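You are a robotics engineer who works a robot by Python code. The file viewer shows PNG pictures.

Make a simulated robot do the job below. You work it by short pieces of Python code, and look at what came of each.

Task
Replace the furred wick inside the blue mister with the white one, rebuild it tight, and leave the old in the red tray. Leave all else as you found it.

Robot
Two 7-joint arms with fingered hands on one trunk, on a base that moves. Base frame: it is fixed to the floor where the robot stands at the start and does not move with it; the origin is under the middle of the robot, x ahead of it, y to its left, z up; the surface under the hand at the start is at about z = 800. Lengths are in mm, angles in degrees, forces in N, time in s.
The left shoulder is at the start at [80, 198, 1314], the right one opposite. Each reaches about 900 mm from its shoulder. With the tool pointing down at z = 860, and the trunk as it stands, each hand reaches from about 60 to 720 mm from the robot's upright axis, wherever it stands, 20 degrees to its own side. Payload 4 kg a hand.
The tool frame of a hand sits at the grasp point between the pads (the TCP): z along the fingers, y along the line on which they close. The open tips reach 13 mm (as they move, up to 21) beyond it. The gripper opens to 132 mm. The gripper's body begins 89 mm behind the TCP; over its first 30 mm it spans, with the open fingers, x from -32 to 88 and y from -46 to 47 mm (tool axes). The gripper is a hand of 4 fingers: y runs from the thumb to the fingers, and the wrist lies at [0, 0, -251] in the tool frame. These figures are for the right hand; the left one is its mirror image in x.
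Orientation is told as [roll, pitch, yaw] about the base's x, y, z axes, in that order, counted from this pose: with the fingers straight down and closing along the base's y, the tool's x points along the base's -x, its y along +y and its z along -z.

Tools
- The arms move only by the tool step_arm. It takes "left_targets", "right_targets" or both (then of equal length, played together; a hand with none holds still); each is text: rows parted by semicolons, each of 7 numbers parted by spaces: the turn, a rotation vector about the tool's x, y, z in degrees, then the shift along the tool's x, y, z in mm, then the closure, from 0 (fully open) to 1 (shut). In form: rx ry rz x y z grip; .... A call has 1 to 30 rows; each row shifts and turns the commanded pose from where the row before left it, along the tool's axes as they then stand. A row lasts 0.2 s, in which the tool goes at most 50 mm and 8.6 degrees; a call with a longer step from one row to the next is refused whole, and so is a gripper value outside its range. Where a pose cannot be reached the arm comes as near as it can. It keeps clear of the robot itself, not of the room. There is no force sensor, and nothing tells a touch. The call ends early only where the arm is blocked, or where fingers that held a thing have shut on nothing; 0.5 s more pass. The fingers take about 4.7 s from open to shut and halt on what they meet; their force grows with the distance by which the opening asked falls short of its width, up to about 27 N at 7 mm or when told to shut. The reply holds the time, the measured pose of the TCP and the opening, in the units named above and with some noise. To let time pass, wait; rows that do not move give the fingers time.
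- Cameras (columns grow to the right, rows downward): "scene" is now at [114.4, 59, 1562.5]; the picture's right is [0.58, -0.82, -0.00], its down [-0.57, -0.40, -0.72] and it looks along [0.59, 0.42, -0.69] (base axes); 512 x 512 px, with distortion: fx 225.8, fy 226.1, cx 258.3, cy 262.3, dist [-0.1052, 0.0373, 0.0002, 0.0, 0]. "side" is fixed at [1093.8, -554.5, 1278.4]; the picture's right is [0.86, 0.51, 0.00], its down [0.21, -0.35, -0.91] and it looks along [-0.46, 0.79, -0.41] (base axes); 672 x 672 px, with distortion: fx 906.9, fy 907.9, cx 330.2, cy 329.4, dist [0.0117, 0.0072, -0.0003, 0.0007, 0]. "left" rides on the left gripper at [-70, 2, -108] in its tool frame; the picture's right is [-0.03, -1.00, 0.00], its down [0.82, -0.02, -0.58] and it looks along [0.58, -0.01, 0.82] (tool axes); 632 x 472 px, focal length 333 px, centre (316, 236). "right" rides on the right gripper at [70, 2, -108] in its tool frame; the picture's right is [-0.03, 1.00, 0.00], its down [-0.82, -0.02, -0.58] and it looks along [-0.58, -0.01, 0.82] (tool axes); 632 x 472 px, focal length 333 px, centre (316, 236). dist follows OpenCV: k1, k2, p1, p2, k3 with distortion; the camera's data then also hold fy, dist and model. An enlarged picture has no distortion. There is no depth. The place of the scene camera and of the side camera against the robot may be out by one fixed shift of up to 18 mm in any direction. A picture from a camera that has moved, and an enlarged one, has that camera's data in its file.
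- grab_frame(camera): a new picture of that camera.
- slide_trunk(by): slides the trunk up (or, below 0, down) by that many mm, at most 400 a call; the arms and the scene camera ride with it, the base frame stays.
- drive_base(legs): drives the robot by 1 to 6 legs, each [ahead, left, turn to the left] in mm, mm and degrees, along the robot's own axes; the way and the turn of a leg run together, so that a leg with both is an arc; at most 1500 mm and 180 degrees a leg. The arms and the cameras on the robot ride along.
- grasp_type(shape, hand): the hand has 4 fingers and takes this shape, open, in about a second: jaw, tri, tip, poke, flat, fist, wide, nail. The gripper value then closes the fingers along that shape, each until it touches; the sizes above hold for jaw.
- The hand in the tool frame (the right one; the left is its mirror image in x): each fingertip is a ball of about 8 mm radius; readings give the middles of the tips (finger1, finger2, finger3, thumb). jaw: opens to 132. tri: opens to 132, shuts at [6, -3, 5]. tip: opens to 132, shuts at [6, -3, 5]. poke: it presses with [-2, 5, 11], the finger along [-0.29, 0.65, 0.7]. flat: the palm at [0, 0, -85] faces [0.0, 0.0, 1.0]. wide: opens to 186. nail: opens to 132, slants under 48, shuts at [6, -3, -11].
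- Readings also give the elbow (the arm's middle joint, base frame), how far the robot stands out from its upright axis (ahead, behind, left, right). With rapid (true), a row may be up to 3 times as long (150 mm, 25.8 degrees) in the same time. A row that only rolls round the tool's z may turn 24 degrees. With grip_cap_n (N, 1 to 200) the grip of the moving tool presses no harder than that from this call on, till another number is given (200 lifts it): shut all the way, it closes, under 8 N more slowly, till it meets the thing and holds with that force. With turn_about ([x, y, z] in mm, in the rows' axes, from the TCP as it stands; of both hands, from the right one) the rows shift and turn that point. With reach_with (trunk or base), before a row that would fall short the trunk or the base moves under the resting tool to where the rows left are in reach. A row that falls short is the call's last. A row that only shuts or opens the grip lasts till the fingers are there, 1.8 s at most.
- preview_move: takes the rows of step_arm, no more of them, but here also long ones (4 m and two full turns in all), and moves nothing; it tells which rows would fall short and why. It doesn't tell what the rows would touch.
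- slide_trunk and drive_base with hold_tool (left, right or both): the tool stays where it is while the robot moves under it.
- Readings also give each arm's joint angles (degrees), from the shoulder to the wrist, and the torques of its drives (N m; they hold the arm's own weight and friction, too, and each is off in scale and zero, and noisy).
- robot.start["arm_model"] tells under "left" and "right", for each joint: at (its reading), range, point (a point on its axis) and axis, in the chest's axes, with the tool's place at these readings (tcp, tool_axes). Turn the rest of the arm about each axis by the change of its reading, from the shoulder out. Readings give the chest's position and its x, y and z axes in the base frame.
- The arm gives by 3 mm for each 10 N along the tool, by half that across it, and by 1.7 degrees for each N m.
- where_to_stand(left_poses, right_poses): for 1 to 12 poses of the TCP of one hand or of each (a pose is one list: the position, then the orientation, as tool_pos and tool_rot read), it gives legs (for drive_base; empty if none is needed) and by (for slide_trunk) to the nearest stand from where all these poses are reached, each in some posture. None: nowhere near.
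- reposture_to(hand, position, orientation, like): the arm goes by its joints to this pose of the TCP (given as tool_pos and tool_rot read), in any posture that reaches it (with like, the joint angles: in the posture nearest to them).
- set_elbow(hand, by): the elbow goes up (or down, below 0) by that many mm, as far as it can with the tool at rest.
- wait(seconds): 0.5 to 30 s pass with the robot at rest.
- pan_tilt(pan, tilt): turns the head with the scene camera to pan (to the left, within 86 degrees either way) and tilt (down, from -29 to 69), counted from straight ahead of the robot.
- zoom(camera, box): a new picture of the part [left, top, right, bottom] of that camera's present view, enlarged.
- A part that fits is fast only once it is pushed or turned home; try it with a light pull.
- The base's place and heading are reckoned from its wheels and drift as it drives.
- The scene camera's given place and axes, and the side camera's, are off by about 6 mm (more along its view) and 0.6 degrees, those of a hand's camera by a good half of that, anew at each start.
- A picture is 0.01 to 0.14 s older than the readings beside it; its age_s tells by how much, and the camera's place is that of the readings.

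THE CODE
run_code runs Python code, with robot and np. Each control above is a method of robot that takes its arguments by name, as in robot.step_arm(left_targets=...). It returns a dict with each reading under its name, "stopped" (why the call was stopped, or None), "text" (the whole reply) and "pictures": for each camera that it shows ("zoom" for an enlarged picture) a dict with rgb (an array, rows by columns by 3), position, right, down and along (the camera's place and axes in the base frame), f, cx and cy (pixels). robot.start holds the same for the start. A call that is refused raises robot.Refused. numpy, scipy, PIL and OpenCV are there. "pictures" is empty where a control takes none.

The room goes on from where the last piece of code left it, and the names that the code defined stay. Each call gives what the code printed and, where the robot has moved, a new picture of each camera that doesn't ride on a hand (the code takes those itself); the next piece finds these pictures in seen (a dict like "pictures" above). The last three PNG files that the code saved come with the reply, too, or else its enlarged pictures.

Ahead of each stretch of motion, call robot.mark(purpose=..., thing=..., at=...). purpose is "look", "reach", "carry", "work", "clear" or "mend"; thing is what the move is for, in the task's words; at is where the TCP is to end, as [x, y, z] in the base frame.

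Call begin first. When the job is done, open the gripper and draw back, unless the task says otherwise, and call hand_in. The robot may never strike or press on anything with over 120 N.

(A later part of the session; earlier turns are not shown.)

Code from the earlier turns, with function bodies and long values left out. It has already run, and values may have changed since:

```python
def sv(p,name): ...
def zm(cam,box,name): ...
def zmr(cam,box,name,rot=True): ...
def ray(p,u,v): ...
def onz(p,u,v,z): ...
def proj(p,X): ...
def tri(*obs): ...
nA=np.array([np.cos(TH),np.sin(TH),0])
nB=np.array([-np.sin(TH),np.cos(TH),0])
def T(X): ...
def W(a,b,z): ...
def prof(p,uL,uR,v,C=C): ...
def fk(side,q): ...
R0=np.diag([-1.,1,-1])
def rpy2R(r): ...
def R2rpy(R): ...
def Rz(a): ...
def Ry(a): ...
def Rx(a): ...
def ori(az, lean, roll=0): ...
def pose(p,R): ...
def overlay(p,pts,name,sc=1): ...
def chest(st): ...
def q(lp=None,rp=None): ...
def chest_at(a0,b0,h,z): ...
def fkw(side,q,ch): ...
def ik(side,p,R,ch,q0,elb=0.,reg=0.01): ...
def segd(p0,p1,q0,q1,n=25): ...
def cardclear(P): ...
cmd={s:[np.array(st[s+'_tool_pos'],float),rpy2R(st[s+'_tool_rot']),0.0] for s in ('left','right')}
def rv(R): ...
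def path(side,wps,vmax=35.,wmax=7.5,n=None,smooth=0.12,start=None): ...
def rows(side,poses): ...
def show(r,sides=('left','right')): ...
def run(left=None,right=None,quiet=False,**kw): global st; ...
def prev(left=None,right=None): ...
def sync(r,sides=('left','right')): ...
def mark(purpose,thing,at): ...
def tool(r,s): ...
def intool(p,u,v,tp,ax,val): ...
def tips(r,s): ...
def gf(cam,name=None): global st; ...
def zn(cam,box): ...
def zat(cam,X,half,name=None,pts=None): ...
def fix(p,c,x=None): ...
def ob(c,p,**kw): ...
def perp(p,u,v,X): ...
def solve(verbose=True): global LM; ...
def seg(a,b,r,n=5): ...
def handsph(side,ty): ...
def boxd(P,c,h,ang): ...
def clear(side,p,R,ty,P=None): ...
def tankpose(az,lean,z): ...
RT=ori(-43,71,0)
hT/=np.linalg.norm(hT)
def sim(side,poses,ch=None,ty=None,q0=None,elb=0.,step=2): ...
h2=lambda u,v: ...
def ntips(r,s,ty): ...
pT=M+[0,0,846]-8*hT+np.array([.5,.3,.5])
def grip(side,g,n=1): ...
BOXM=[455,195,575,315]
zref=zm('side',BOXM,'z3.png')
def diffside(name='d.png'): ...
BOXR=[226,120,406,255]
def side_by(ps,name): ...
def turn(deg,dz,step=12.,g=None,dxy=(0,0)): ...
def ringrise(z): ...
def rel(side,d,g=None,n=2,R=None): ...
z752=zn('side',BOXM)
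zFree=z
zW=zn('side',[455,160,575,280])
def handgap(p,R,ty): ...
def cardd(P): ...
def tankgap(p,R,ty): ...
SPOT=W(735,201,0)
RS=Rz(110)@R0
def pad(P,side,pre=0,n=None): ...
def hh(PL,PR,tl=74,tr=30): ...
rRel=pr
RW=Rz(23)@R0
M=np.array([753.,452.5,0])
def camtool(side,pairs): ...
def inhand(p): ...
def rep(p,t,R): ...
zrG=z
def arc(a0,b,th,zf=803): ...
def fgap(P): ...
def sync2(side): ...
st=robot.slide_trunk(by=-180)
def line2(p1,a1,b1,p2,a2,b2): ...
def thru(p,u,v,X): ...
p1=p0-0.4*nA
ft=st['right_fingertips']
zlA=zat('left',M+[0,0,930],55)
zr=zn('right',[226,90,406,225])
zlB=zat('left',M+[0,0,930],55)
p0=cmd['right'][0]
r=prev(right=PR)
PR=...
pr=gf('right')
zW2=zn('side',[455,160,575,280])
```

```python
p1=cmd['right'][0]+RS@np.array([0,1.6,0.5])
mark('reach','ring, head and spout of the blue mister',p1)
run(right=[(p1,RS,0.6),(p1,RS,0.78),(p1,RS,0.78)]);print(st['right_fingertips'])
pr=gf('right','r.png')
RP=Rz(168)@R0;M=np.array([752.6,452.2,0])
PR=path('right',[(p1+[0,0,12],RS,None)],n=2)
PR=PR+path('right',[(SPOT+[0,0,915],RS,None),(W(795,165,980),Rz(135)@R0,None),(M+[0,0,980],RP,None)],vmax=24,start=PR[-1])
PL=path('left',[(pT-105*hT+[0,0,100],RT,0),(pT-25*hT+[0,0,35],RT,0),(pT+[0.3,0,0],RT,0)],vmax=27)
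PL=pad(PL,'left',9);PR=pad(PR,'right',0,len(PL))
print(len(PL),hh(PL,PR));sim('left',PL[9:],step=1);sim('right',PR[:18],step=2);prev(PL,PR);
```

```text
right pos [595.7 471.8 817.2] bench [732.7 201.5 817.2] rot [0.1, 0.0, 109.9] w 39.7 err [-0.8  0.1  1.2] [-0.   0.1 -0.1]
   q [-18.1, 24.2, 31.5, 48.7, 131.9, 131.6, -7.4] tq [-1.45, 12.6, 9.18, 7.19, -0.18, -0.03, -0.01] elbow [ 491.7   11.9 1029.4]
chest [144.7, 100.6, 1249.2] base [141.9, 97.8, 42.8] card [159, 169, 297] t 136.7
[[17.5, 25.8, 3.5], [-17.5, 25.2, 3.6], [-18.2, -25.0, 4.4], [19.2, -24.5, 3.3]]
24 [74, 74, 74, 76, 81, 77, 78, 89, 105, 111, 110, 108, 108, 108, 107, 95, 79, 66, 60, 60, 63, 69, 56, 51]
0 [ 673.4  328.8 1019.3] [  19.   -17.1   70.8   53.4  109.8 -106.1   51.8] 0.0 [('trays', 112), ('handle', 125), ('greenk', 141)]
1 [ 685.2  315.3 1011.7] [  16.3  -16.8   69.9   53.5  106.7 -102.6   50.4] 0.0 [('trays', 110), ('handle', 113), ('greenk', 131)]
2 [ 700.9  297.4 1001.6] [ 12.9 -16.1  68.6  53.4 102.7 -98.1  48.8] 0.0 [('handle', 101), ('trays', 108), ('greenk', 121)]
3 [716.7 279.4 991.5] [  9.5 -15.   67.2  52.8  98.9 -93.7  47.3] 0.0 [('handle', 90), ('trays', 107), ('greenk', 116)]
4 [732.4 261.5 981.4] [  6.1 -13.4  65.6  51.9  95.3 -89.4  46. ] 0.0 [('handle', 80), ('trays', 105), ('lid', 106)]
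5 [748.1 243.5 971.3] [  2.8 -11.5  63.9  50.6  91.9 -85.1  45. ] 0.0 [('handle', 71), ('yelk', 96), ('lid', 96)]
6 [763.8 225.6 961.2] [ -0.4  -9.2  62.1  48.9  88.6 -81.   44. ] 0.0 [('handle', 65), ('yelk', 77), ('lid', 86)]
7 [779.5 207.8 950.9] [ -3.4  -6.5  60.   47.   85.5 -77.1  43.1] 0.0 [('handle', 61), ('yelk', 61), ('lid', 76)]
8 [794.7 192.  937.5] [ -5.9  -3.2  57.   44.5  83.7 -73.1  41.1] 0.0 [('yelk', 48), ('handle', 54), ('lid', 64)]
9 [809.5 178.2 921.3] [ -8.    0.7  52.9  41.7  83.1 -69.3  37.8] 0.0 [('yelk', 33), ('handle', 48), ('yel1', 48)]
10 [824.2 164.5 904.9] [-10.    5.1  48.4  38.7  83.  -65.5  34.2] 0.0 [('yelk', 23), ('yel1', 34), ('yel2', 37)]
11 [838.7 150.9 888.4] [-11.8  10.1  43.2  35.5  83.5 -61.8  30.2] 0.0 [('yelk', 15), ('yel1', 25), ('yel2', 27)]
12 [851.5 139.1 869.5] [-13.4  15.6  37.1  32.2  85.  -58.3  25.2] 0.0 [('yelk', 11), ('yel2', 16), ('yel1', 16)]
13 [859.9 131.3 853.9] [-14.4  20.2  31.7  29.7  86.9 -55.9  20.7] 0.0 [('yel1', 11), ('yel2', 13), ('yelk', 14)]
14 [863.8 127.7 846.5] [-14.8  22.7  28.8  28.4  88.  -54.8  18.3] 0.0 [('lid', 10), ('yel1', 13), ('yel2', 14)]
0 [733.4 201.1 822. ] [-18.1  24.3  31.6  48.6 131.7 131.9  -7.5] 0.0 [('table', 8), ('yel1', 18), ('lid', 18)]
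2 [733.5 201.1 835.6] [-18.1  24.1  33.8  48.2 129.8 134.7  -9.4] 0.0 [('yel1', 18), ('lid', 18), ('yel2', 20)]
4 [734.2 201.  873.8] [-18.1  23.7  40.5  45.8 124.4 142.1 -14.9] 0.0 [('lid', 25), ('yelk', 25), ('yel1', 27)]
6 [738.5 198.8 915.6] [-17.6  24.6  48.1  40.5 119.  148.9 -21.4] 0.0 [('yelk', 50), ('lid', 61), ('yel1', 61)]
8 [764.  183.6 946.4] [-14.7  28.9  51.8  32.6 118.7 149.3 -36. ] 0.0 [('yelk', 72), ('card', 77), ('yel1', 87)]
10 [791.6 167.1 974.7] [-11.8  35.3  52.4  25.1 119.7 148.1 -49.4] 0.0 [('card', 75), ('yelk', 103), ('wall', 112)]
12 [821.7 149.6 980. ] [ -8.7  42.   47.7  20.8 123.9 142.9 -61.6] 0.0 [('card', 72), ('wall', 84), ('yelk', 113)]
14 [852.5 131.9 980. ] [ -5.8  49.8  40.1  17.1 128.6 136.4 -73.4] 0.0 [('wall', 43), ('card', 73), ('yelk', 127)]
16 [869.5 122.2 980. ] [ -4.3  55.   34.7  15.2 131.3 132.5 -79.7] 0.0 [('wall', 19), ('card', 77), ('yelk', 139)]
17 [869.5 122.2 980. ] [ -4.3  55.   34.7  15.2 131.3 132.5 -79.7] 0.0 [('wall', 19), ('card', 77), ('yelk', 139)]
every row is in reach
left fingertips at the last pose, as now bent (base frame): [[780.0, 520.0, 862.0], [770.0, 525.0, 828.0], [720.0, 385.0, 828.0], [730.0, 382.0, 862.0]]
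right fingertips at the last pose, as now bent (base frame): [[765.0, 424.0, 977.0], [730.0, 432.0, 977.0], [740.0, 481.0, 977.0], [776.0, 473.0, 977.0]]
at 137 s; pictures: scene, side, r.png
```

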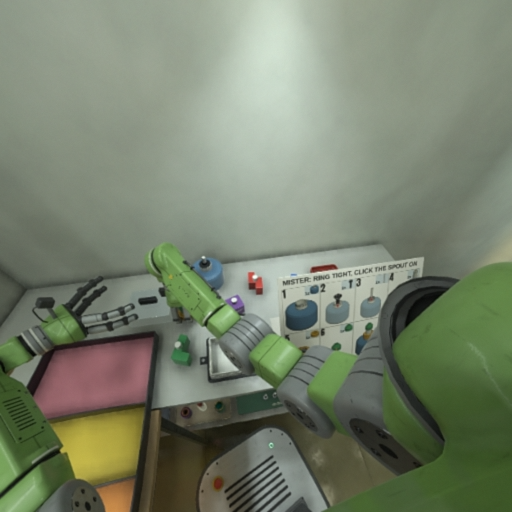

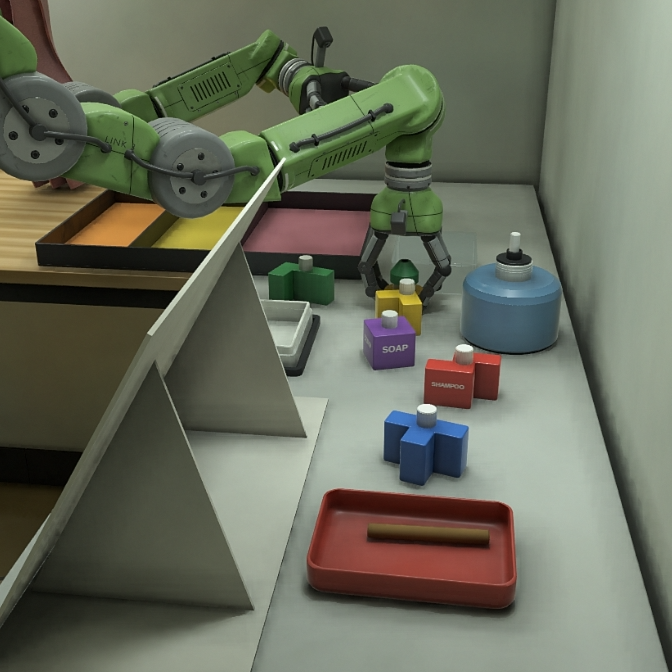

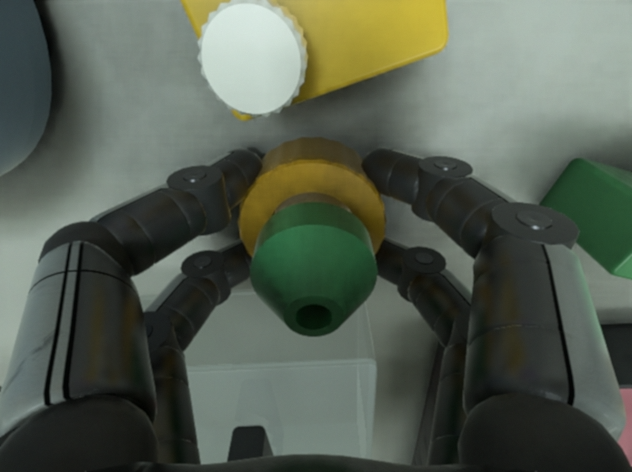

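```python
mark('carry','ring, head and spout of the blue mister',M+[0,0,912])
run(right=PR[:17])
zd1=zn('side',[455,170,575,290]);zl1=zat('left',M+[0,0,950],75);pr=gf('right','r.png')
overlay(zd1,[[0,0,0]],'z2.png',2);overlay(zl1,[[0,0,0]],'z3.png',2)
```

```text
right pos [753.2 452.6 980.5] bench [870.2 122.3 980.5] rot [-0.2, -0.3, 168.0] w 39.2 err [0.6 0.4 0.5] [ 0.3  0.3 -0. ]
   q [-4.2, 53.8, 36.4, 15.8, 130.5, 134.0, -80.9] tq [-1.44, 16.1, 9.13, 7.4, -0.13, 0.0, 0.0] elbow [ 589.    -4.3 1182.3]
chest [145.4, 100.8, 1247.6] base [141.9, 97.8, 42.8] card [145, 172, 327] t 141.5
at 142 s; pictures: scene, side, r.png, z2.png, z3.png
```

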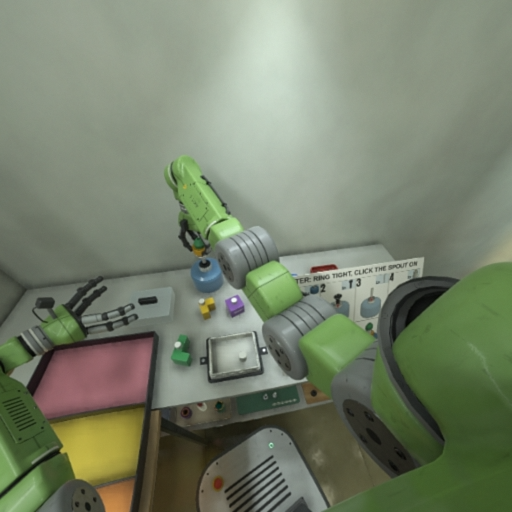

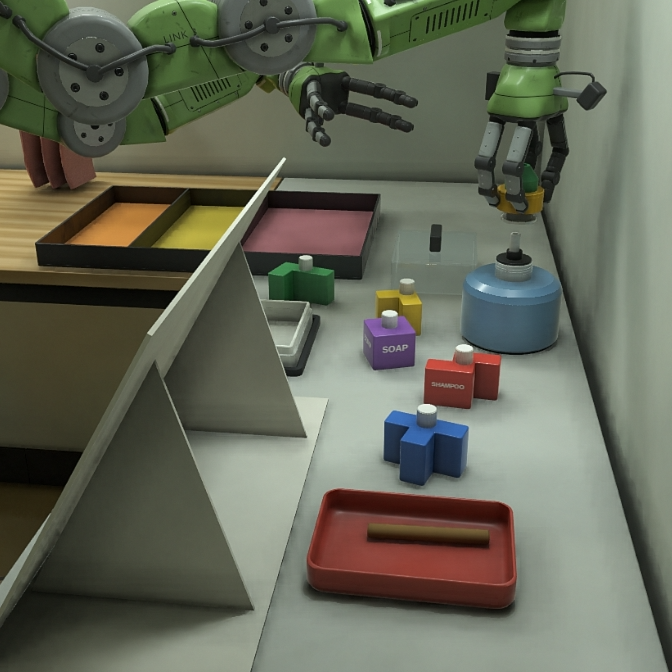

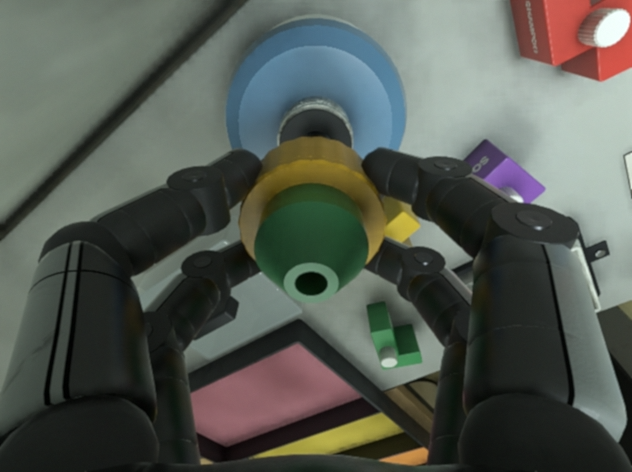

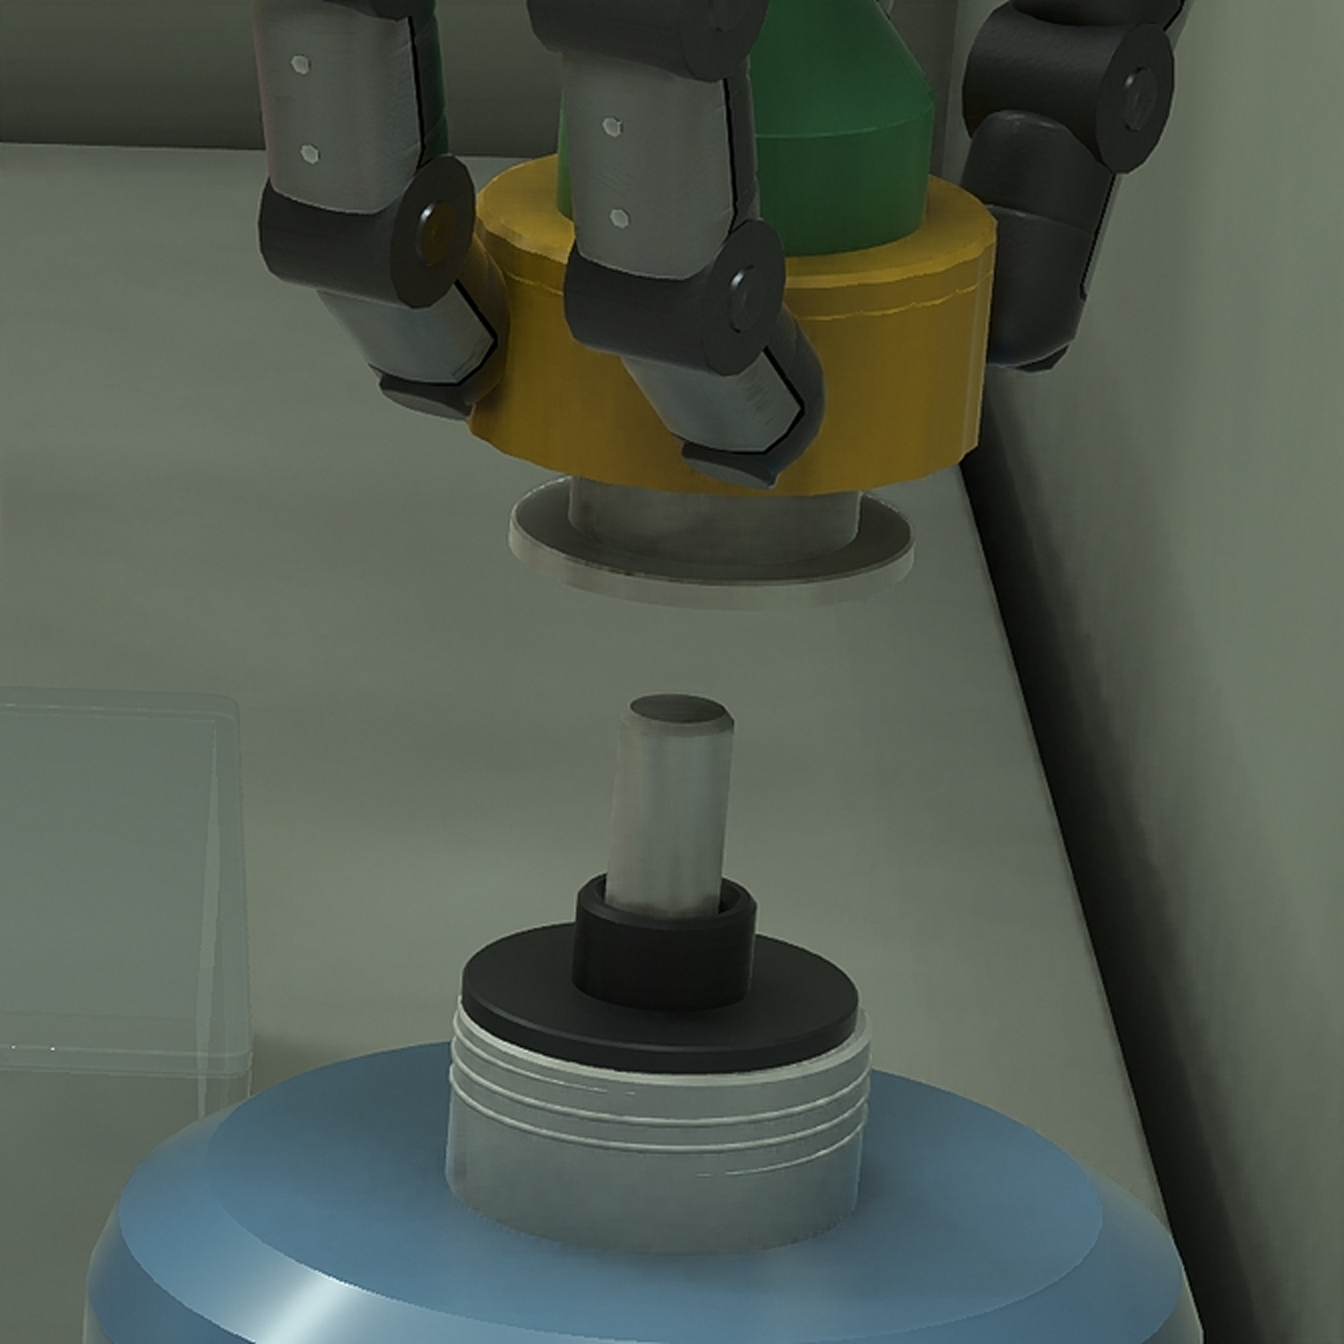

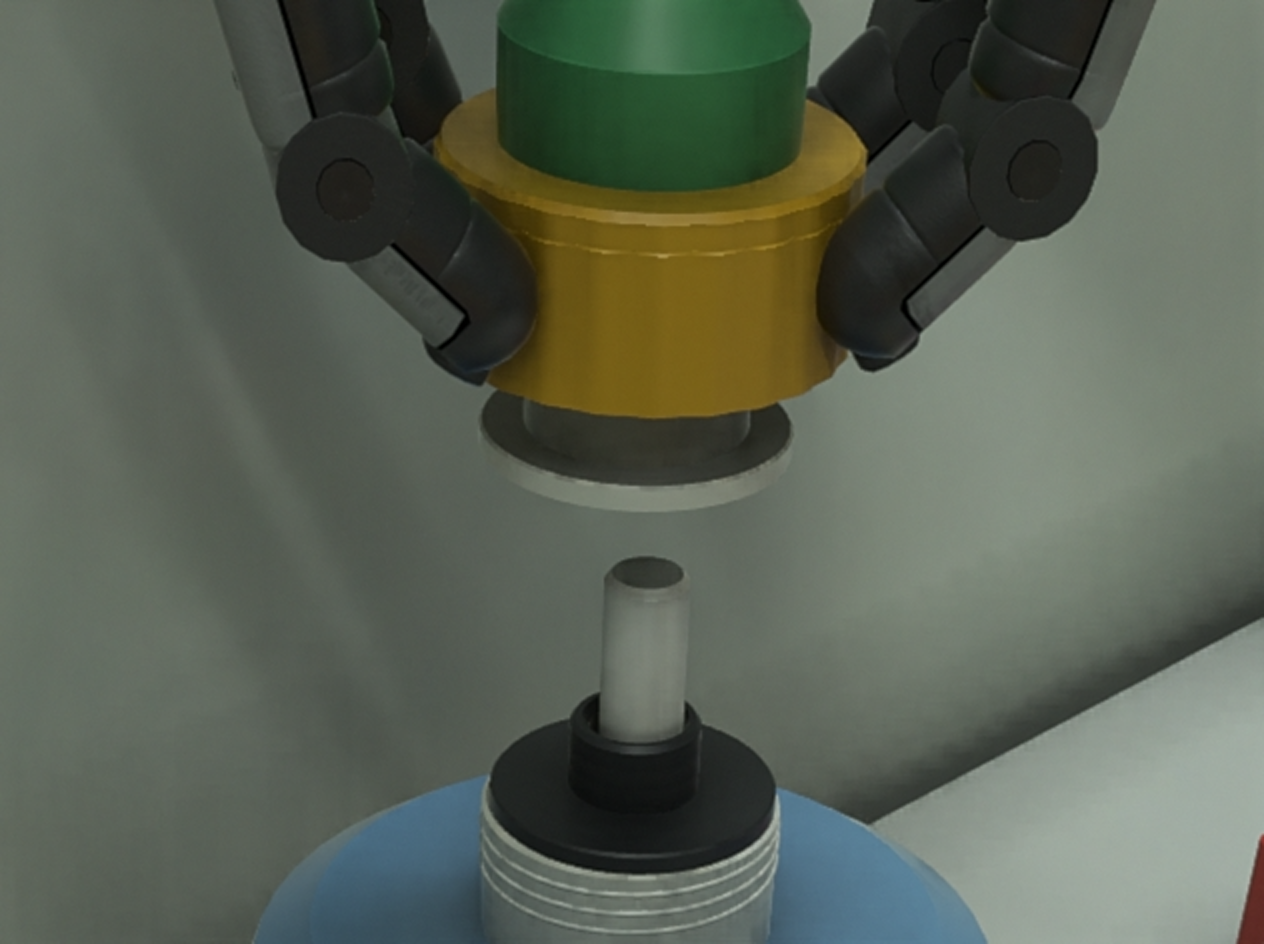

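```python
fd=fix(zd1,'side');fl=fix(zl1,'left')
ho,e=tri((fd,*h2(661,988)),(fl,*h2(633,784)));print(T(ho),e)
fd=thru(fd,*h2(661,988),ho);fl=thru(fl,*h2(633,784),ho)
def vx(p1,uv1,p2,uv2):
    n=[];d=[]
    for p,uv in((p1,uv1),(p2,uv2)):
        o,u=ray(p,*uv);m=np.array([-u[1],u[0]]);m/=np.linalg.norm(m);n.append(m);d.append(m@o[:2])
    return np.r_[np.linalg.solve(n,d),tri((p1,*uv1),(p2,*uv2))[0][2]]
for n,(a,b) in dict(flange=((712.5,528),(636,427)),ringtop=((737,212),(652,150)),spout=((748,85),(655,22)),wick=((678,709),(647,572)),neck=((661,1040),(631,825))).items():
    print(n,T(vx(fd,h2(*a),fl,h2(*b))-ho),T(tri((fd,*h2(*a)),(fl,*h2(*b)))[0]-ho))
```

```text
[869.  121.4 902.5] [0.7, 0.7]
flange [ 1.3  1.  51.2] [ 1.2  1.3 51.2]
ringtop [ 1.   0.4 85.3] [ 0.7  1.2 85.3]
spout [ 1.1  0.7 99.1] [ 0.9  1.2 99.1]
wick [-0.7 -0.2 31.7] [-0.7 -0.2 31.7]
neck [ 0.4 -0.4 -6.3] [ 0.2  0.1 -6.3]
at 142 s; pictures: none, as the robot has not moved
```

```python
p0=cmd['right'][0]-1.1*nA-0.9*nB
PL=path('left',[(pT-105*hT+[0,0,100],RT,0),(pT-25*hT+[0,0,35],RT,0),(pT+[0.0,0,0],RT,0)],vmax=27)
zs_=[2,6,10,14,18,22,26,30,34,37,40,43,46,49,52]
PR=[(p0+[0,0,-z],RP,0.78) for z in zs_];print(len(PL),len(PR),hh(PL,PR))
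assert min(hh(PL,PR))>5
mark('carry','ring, head and spout of the blue mister',PR[-1][0])
run(PL,PR)
z=zn('side',BOXM);side_by([zFree,z],'z2.png');pl=gf('left','l.png');pr=gf('right','r.png')
```

```text
15 15 [229, 212, 188, 164, 141, 118, 96, 74, 55, 41, 35, 34, 36, 40, 41]
left pos [745.2 454.3 846.8] bench [863.5 127.  846.8] rot [0.2, -71.1, -20.5] w 131.3 err [ 0.2 -0.7  0.3] [ 0.  -0.1 -0.3]
   q [-14.8, 21.7, 29.8, 29.1, 87.6, -55.2, 19.0] tq [-1.36, 15.63, 12.59, 6.59, 0.62, 0.51, 0.14] elbow [ 392.3  264.9 1015.1]
right pos [751.9 450.1 928.8] bench [868.  120.5 928.8] rot [-0.2, -0.3, 168.0] w 39.1 err [-0.  -0.8  0.8] [ 0.3  0.3 -0. ]
   q [-4.2, 49.7, 32.3, 20.6, 134.4, 128.1, -77.0] tq [-1.12, 15.56, 8.9, 7.11, -0.1, 0.0, -0.05] elbow [ 583.8   -3.1 1151.5]
chest [146.8, 99.6, 1248.4] base [141.9, 97.8, 42.8] card [117, 145, 314] t 145.0
at 145 s; pictures: scene, side, z2.png, l.png, r.png
```

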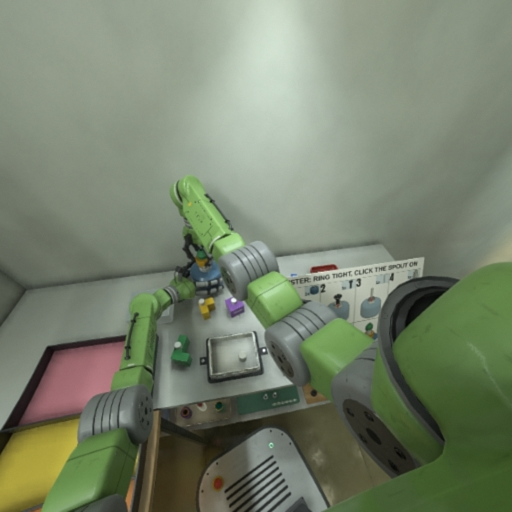

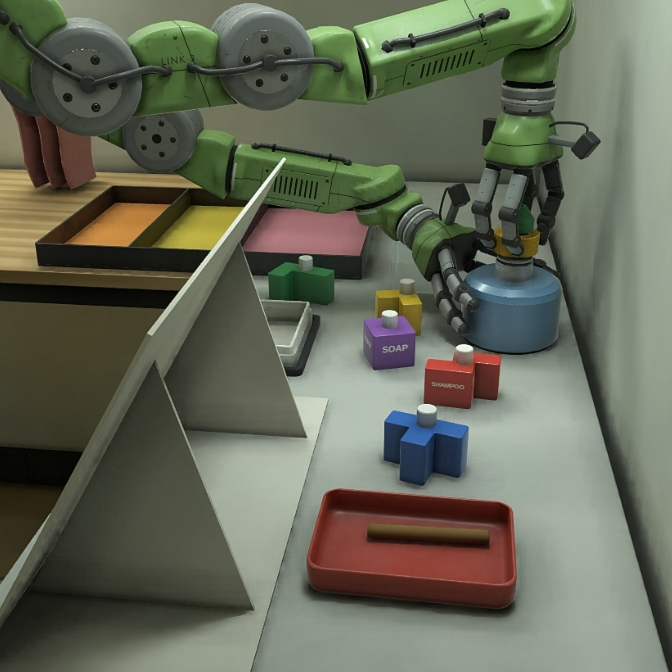

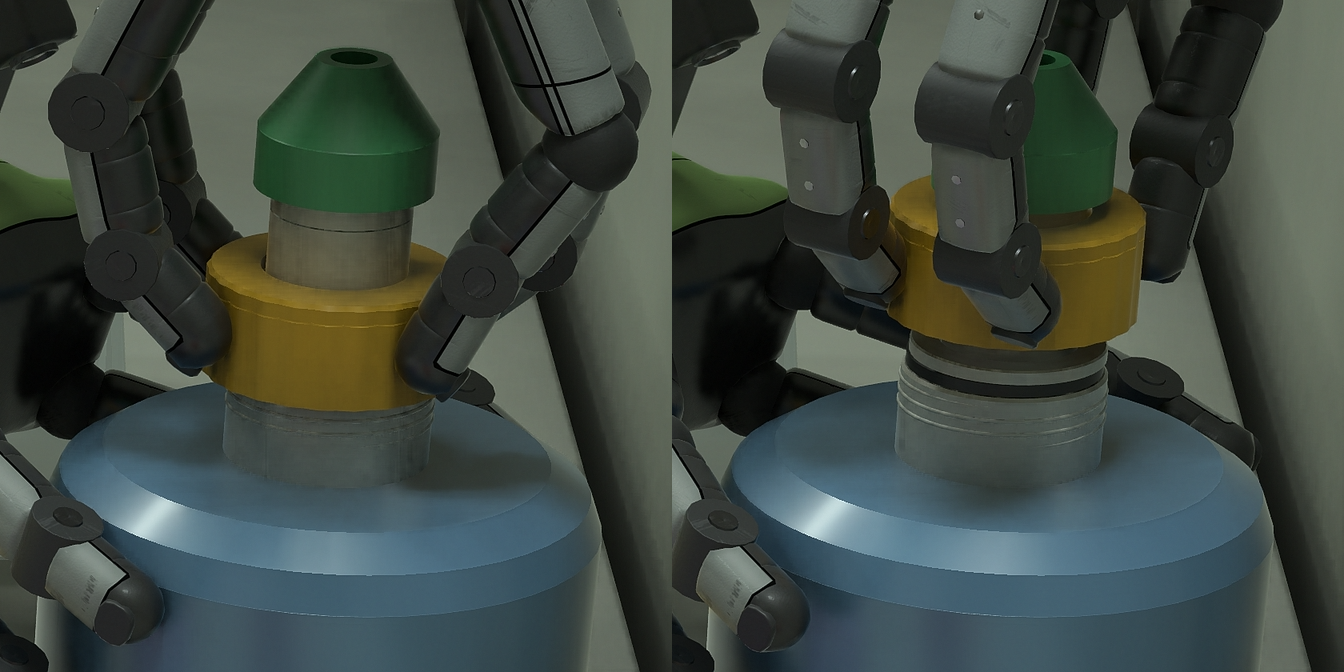

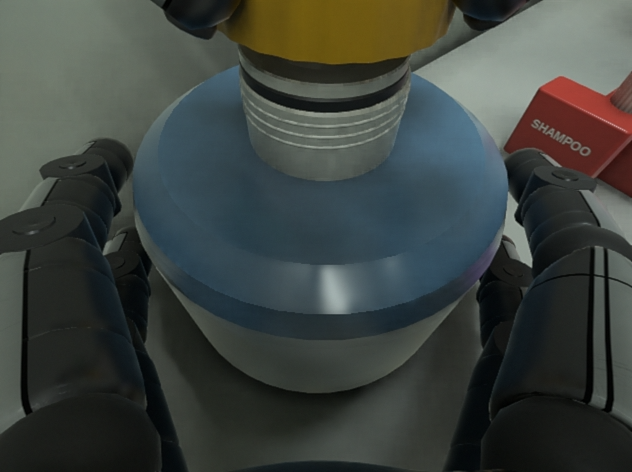

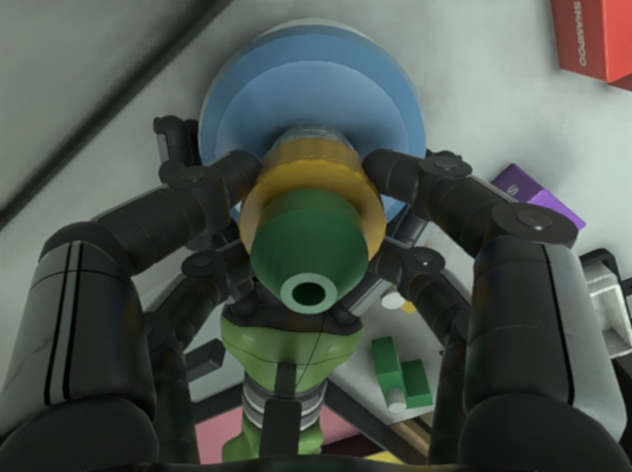

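```python
pl2=cmd['left'][0]-2*hT+[0,0,-1]
mark('reach','tank of the blue mister',pl2)
run(left=[(pl2,RT,0.03),(pl2,RT,0.22),(pl2,RT,0.22)]);print(st['left_fingertips'])
z=zn('side',BOXM);sv(z,'z2.png');pl=gf('left','l.png')
```

```text
left pos [743.6 456.  845.8] bench [862.7 129.2 845.8] rot [0.5, -70.9, -20.6] w 118.5 err [0.5 0.3 0.3] [ 0.2  0.  -0.1]
   q [-14.7, 21.1, 30.1, 29.4, 87.5, -55.4, 19.1] tq [-1.02, 16.84, 12.07, 6.54, 0.74, 0.69, 0.06] elbow [ 391.8  266.  1015.4]
chest [146.5, 99.3, 1248.4] base [141.9, 97.8, 42.8] card [117, 145, 314] t 146.5
[[-17.5, 64.4, 7.0], [18.1, 61.9, 6.9], [17.8, -64.1, 7.7], [-18.4, -64.7, 6.0]]
at 147 s; pictures: scene, side, z2.png, l.png
```

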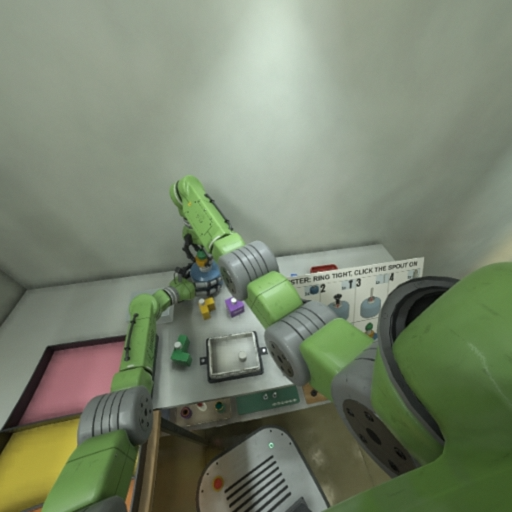

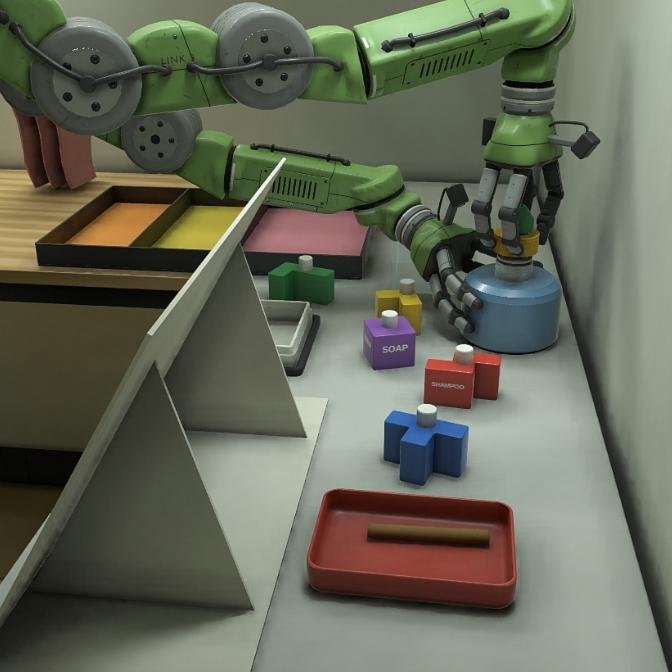

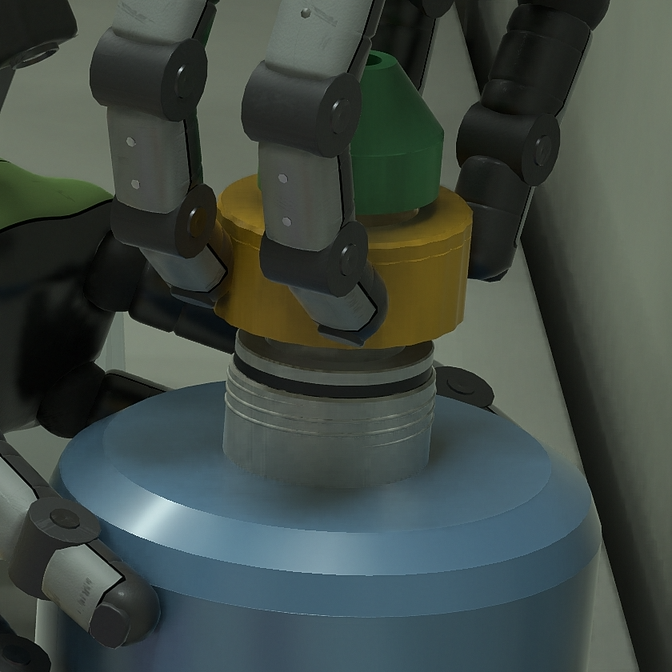

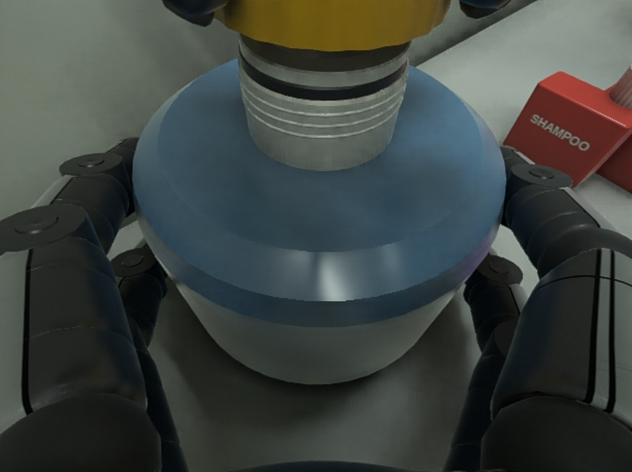

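```python
p0=cmd['right'][0]+1.3*nB+0.2*nA;print(p0)
mark('carry','ring of the blue mister',[p0[0],p0[1],911])
run(right=[(np.r_[p0[:2],z],RP,0.78) for z in (926,922.5,919,916,913.5,912,911)])
z=zn('side',BOXM);side_by([z752,z],'z2.png');pl=gf('left','l.png');print(ringrise(z),st['right_fingertips']);ra=zn('right',BOXR);sv(ra,'r.png')
```

```text
[751.6 452.2 928. ]
right pos [752.  451.9 912.2] bench [868.8 122.1 912.2] rot [-0.1, -0.2, 168.0] w 38.8 err [ 0.4 -0.3  1.2] [ 0.1  0.2 -0. ]
   q [-4.3, 49.8, 29.3, 21.7, 136.1, 125.2, -75.1] tq [-2.43, 15.14, 9.56, 8.03, 0.25, 0.24, 0.02] elbow [ 585.1   -4.2 1143.3]
chest [146.6, 99.1, 1248.4] base [141.9, 97.8, 42.8] card [111, 140, 312] t 148.4
427 [[17.5, 25.8, 3.5], [-17.5, 25.2, 3.6], [-18.2, -25.0, 4.4], [17.9, -25.0, 3.7]]
at 148 s; pictures: scene, side, z2.png, l.png, r.png
```

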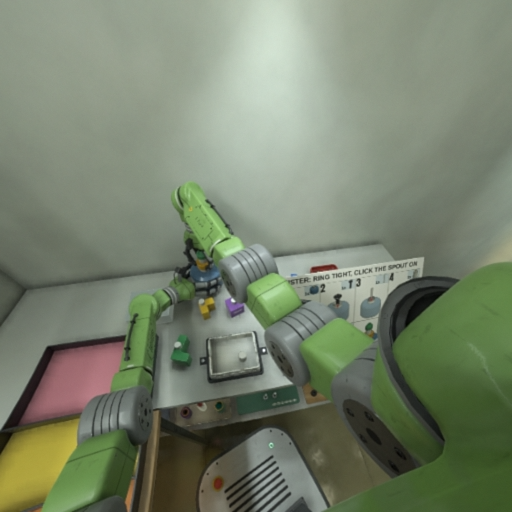

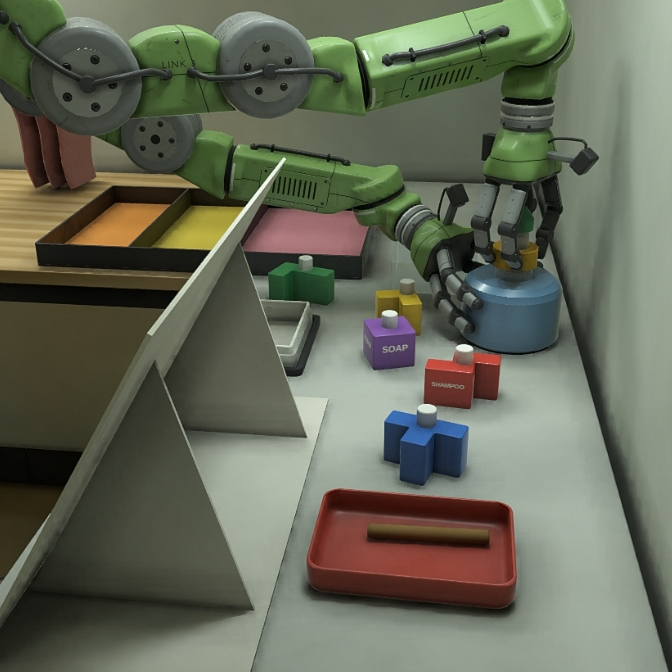

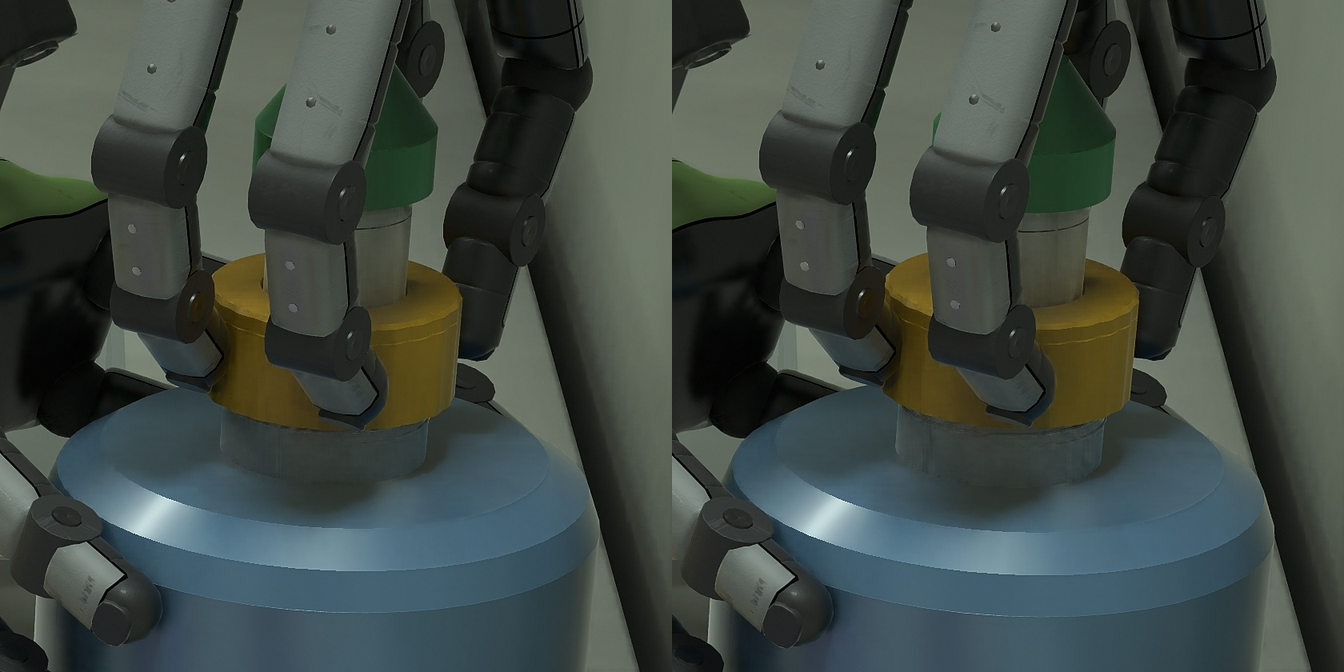

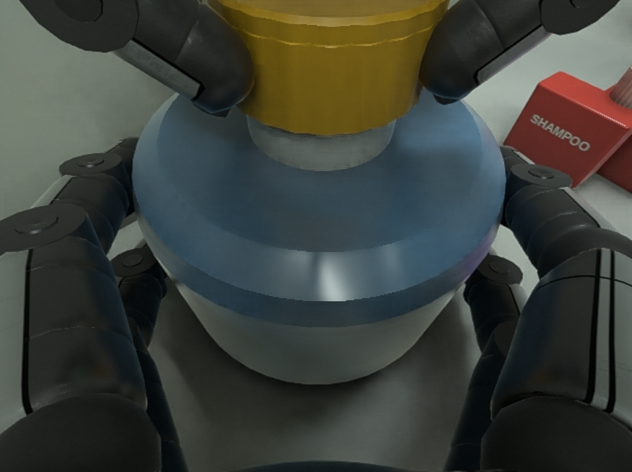

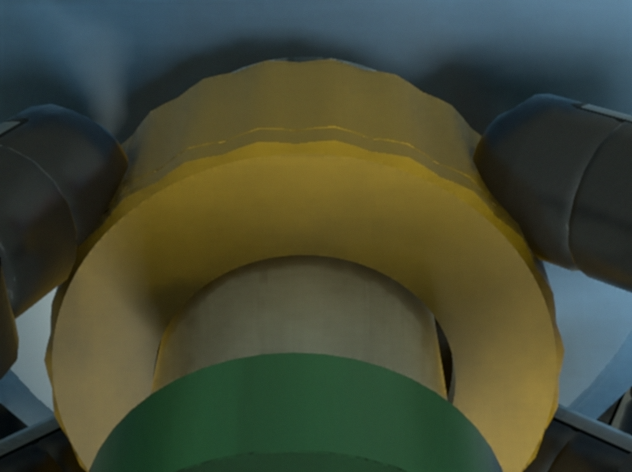

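```python
mark('work','ring of the blue mister',M+[0,0,908])
P=turn(-248,-2.1,step=13,dxy=(0.5,0));P=[(p+[0,0,-1.5*min(1,(i+1)/2)],R,g) for i,(p,R,g) in enumerate(P)]
run(right=P);cw=248
z=zn('side',BOXM);side_by([zref,z],'z2.png');pl=gf('left','l.png');print(ringrise(z),st['right_fingertips']);rb=zn('right',BOXR);side_by([ra,rb],'z1.png')
```

```text
right pos [752.6 452.1 909.6] bench [869.4 122.1 909.6] rot [0.1, 0.0, -80.1] w 38.9 err [ 0.5 -0.1  2.2] [ 0.  -0.1 -0.1]
   q [-4.4, 58.3, 0.3, 49.3, 127.6, 137.7, 164.7] tq [-3.05, 14.02, 7.79, 5.96, 0.48, 1.21, 0.0] elbow [ 588.8    0.3 1101.5]
chest [146.9, 99.2, 1248.4] base [141.9, 97.8, 42.8] card [90, 135, 313] t 153.1
436 [[17.5, 25.8, 3.5], [-17.5, 25.2, 3.6], [-18.2, -25.0, 4.4], [17.9, -25.0, 3.7]]
at 153 s; pictures: scene, side, z2.png, l.png, z1.png
```

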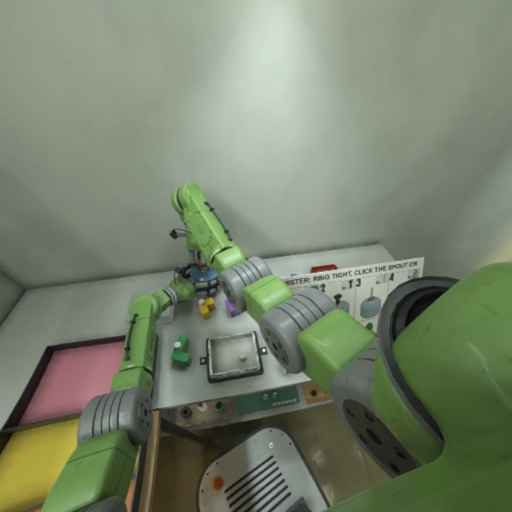

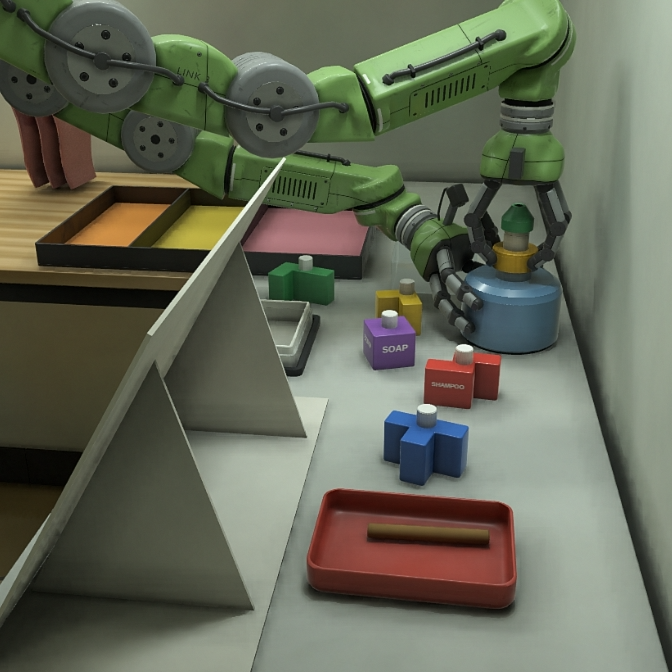

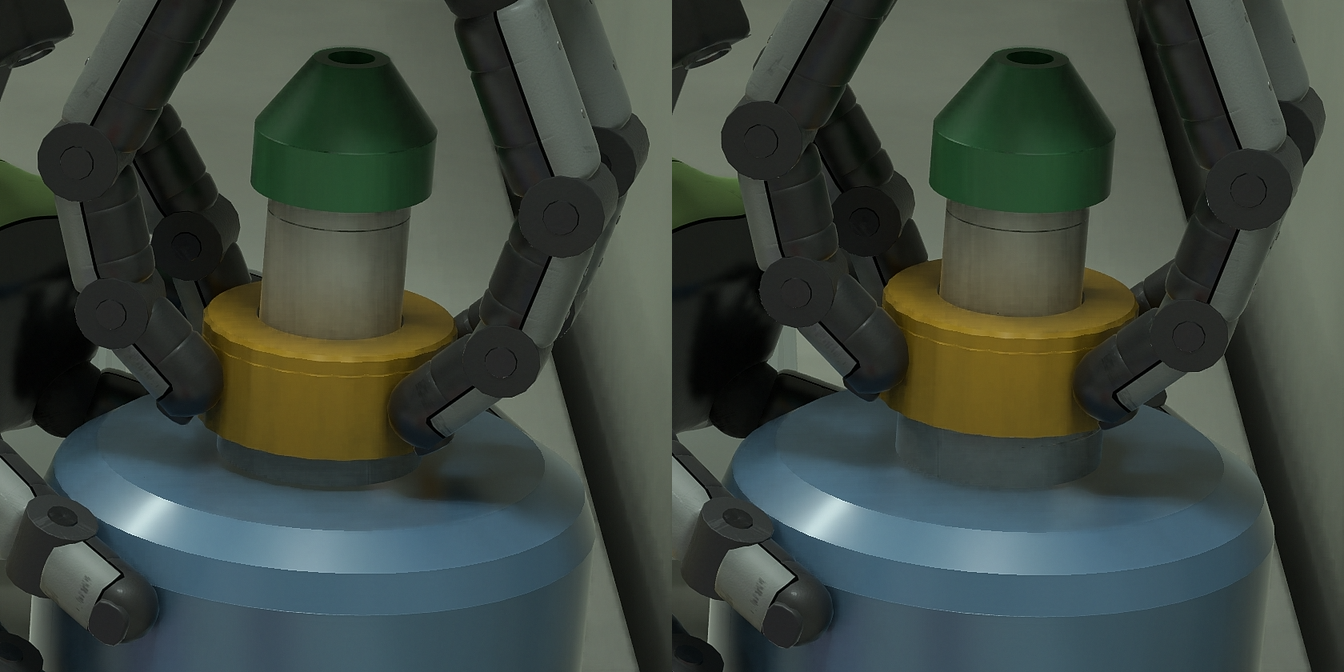

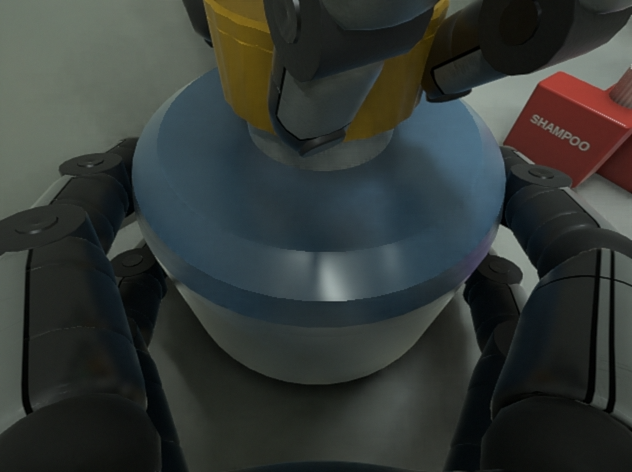

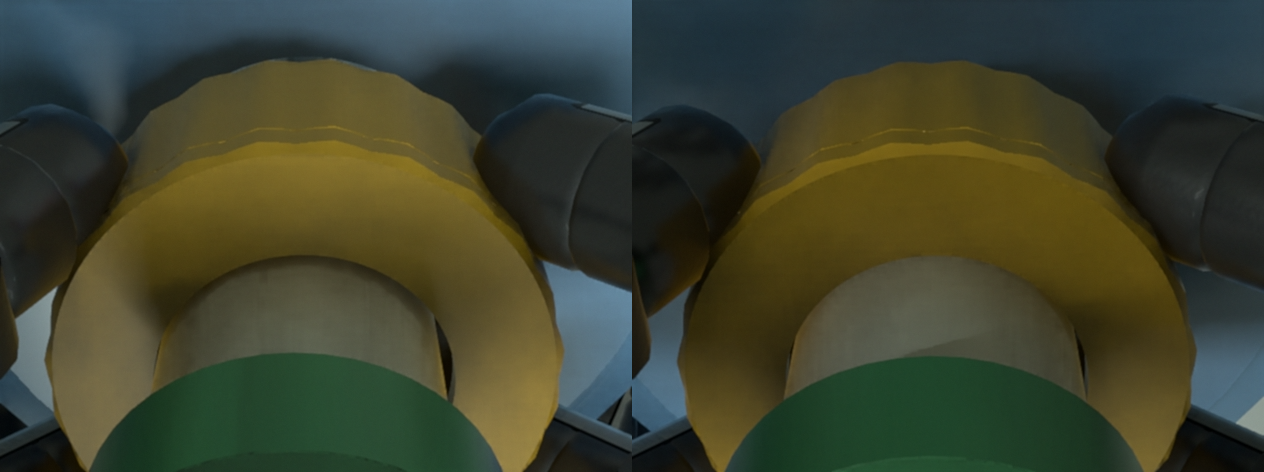

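```python
def regrip(back,dz=0.):
    p=cmd['right'][0]+[0,0,dz];R=cmd['right'][1]
    run(right=([(p,R,cmd['right'][2])] if dz else [])+[(p,R,0.58)],quiet=True)
    assert st['right_grip_width']>49 and not st['stopped']
    P=turn(back,0,step=21);run(right=P+[(P[-1][0],P[-1][1],0.78)]*2,quiet=True)
    assert not st['stopped'] and 34<st['right_grip_width']<44,st['right_grip_width']
out=[]
for k,dz in enumerate((1.2,0)):
    mark('work','ring of the blue mister',cmd['right'][0]+[0,0,dz-2.1])
    regrip(248,dz);r0=ringrise(zn('side',BOXM))
    run(right=turn(-248,-2.1,step=14));cw+=248
    z=zn('side',BOXM);out.append(z);r1=ringrise(z);print(cw,r0,r1)
    assert not st['stopped'] and 6<=r1-r0<=13
side_by([zref,out[-1]],'z2.png');pl=gf('left','l.png')
```

```text
right pos [752.7 449.8 906.3] bench [868.6 119.9 906.3] rot [-0.3, 0.0, -80.2] w 37.9 err [ 0.6 -2.4 -0.2] [-0.1  0.3 -0.2]
   q [-4.2, 58.3, -0.1, 49.5, 128.1, 137.4, 165.0] tq [-2.61, 16.53, 10.38, 8.23, 0.45, 0.5, -0.01] elbow [ 591.5   -1.1 1102.8]
chest [145.9, 99.3, 1248.4] base [141.9, 97.8, 42.8] card [89, 134, 311] t 163.1
496 435 445
right pos [752.7 449.7 905.4] bench [868.6 119.8 905.4] rot [-0.1, -0.3, -80.1] w 38.4 err [ 0.6 -2.5  1. ] [-0.3  0.  -0.1]
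   q [-4.3, 58.7, -0.6, 49.2, 128.1, 136.8, 165.4] tq [-2.19, 18.11, 11.37, 9.44, 0.35, 0.11, 0.0] elbow [ 592.2    0.9 1104.2]
chest [147.0, 99.3, 1248.3] base [141.9, 97.8, 42.8] card [89, 135, 313] t 173.6
744 444 454
at 174 s; pictures: scene, side, z2.png, l.png
```

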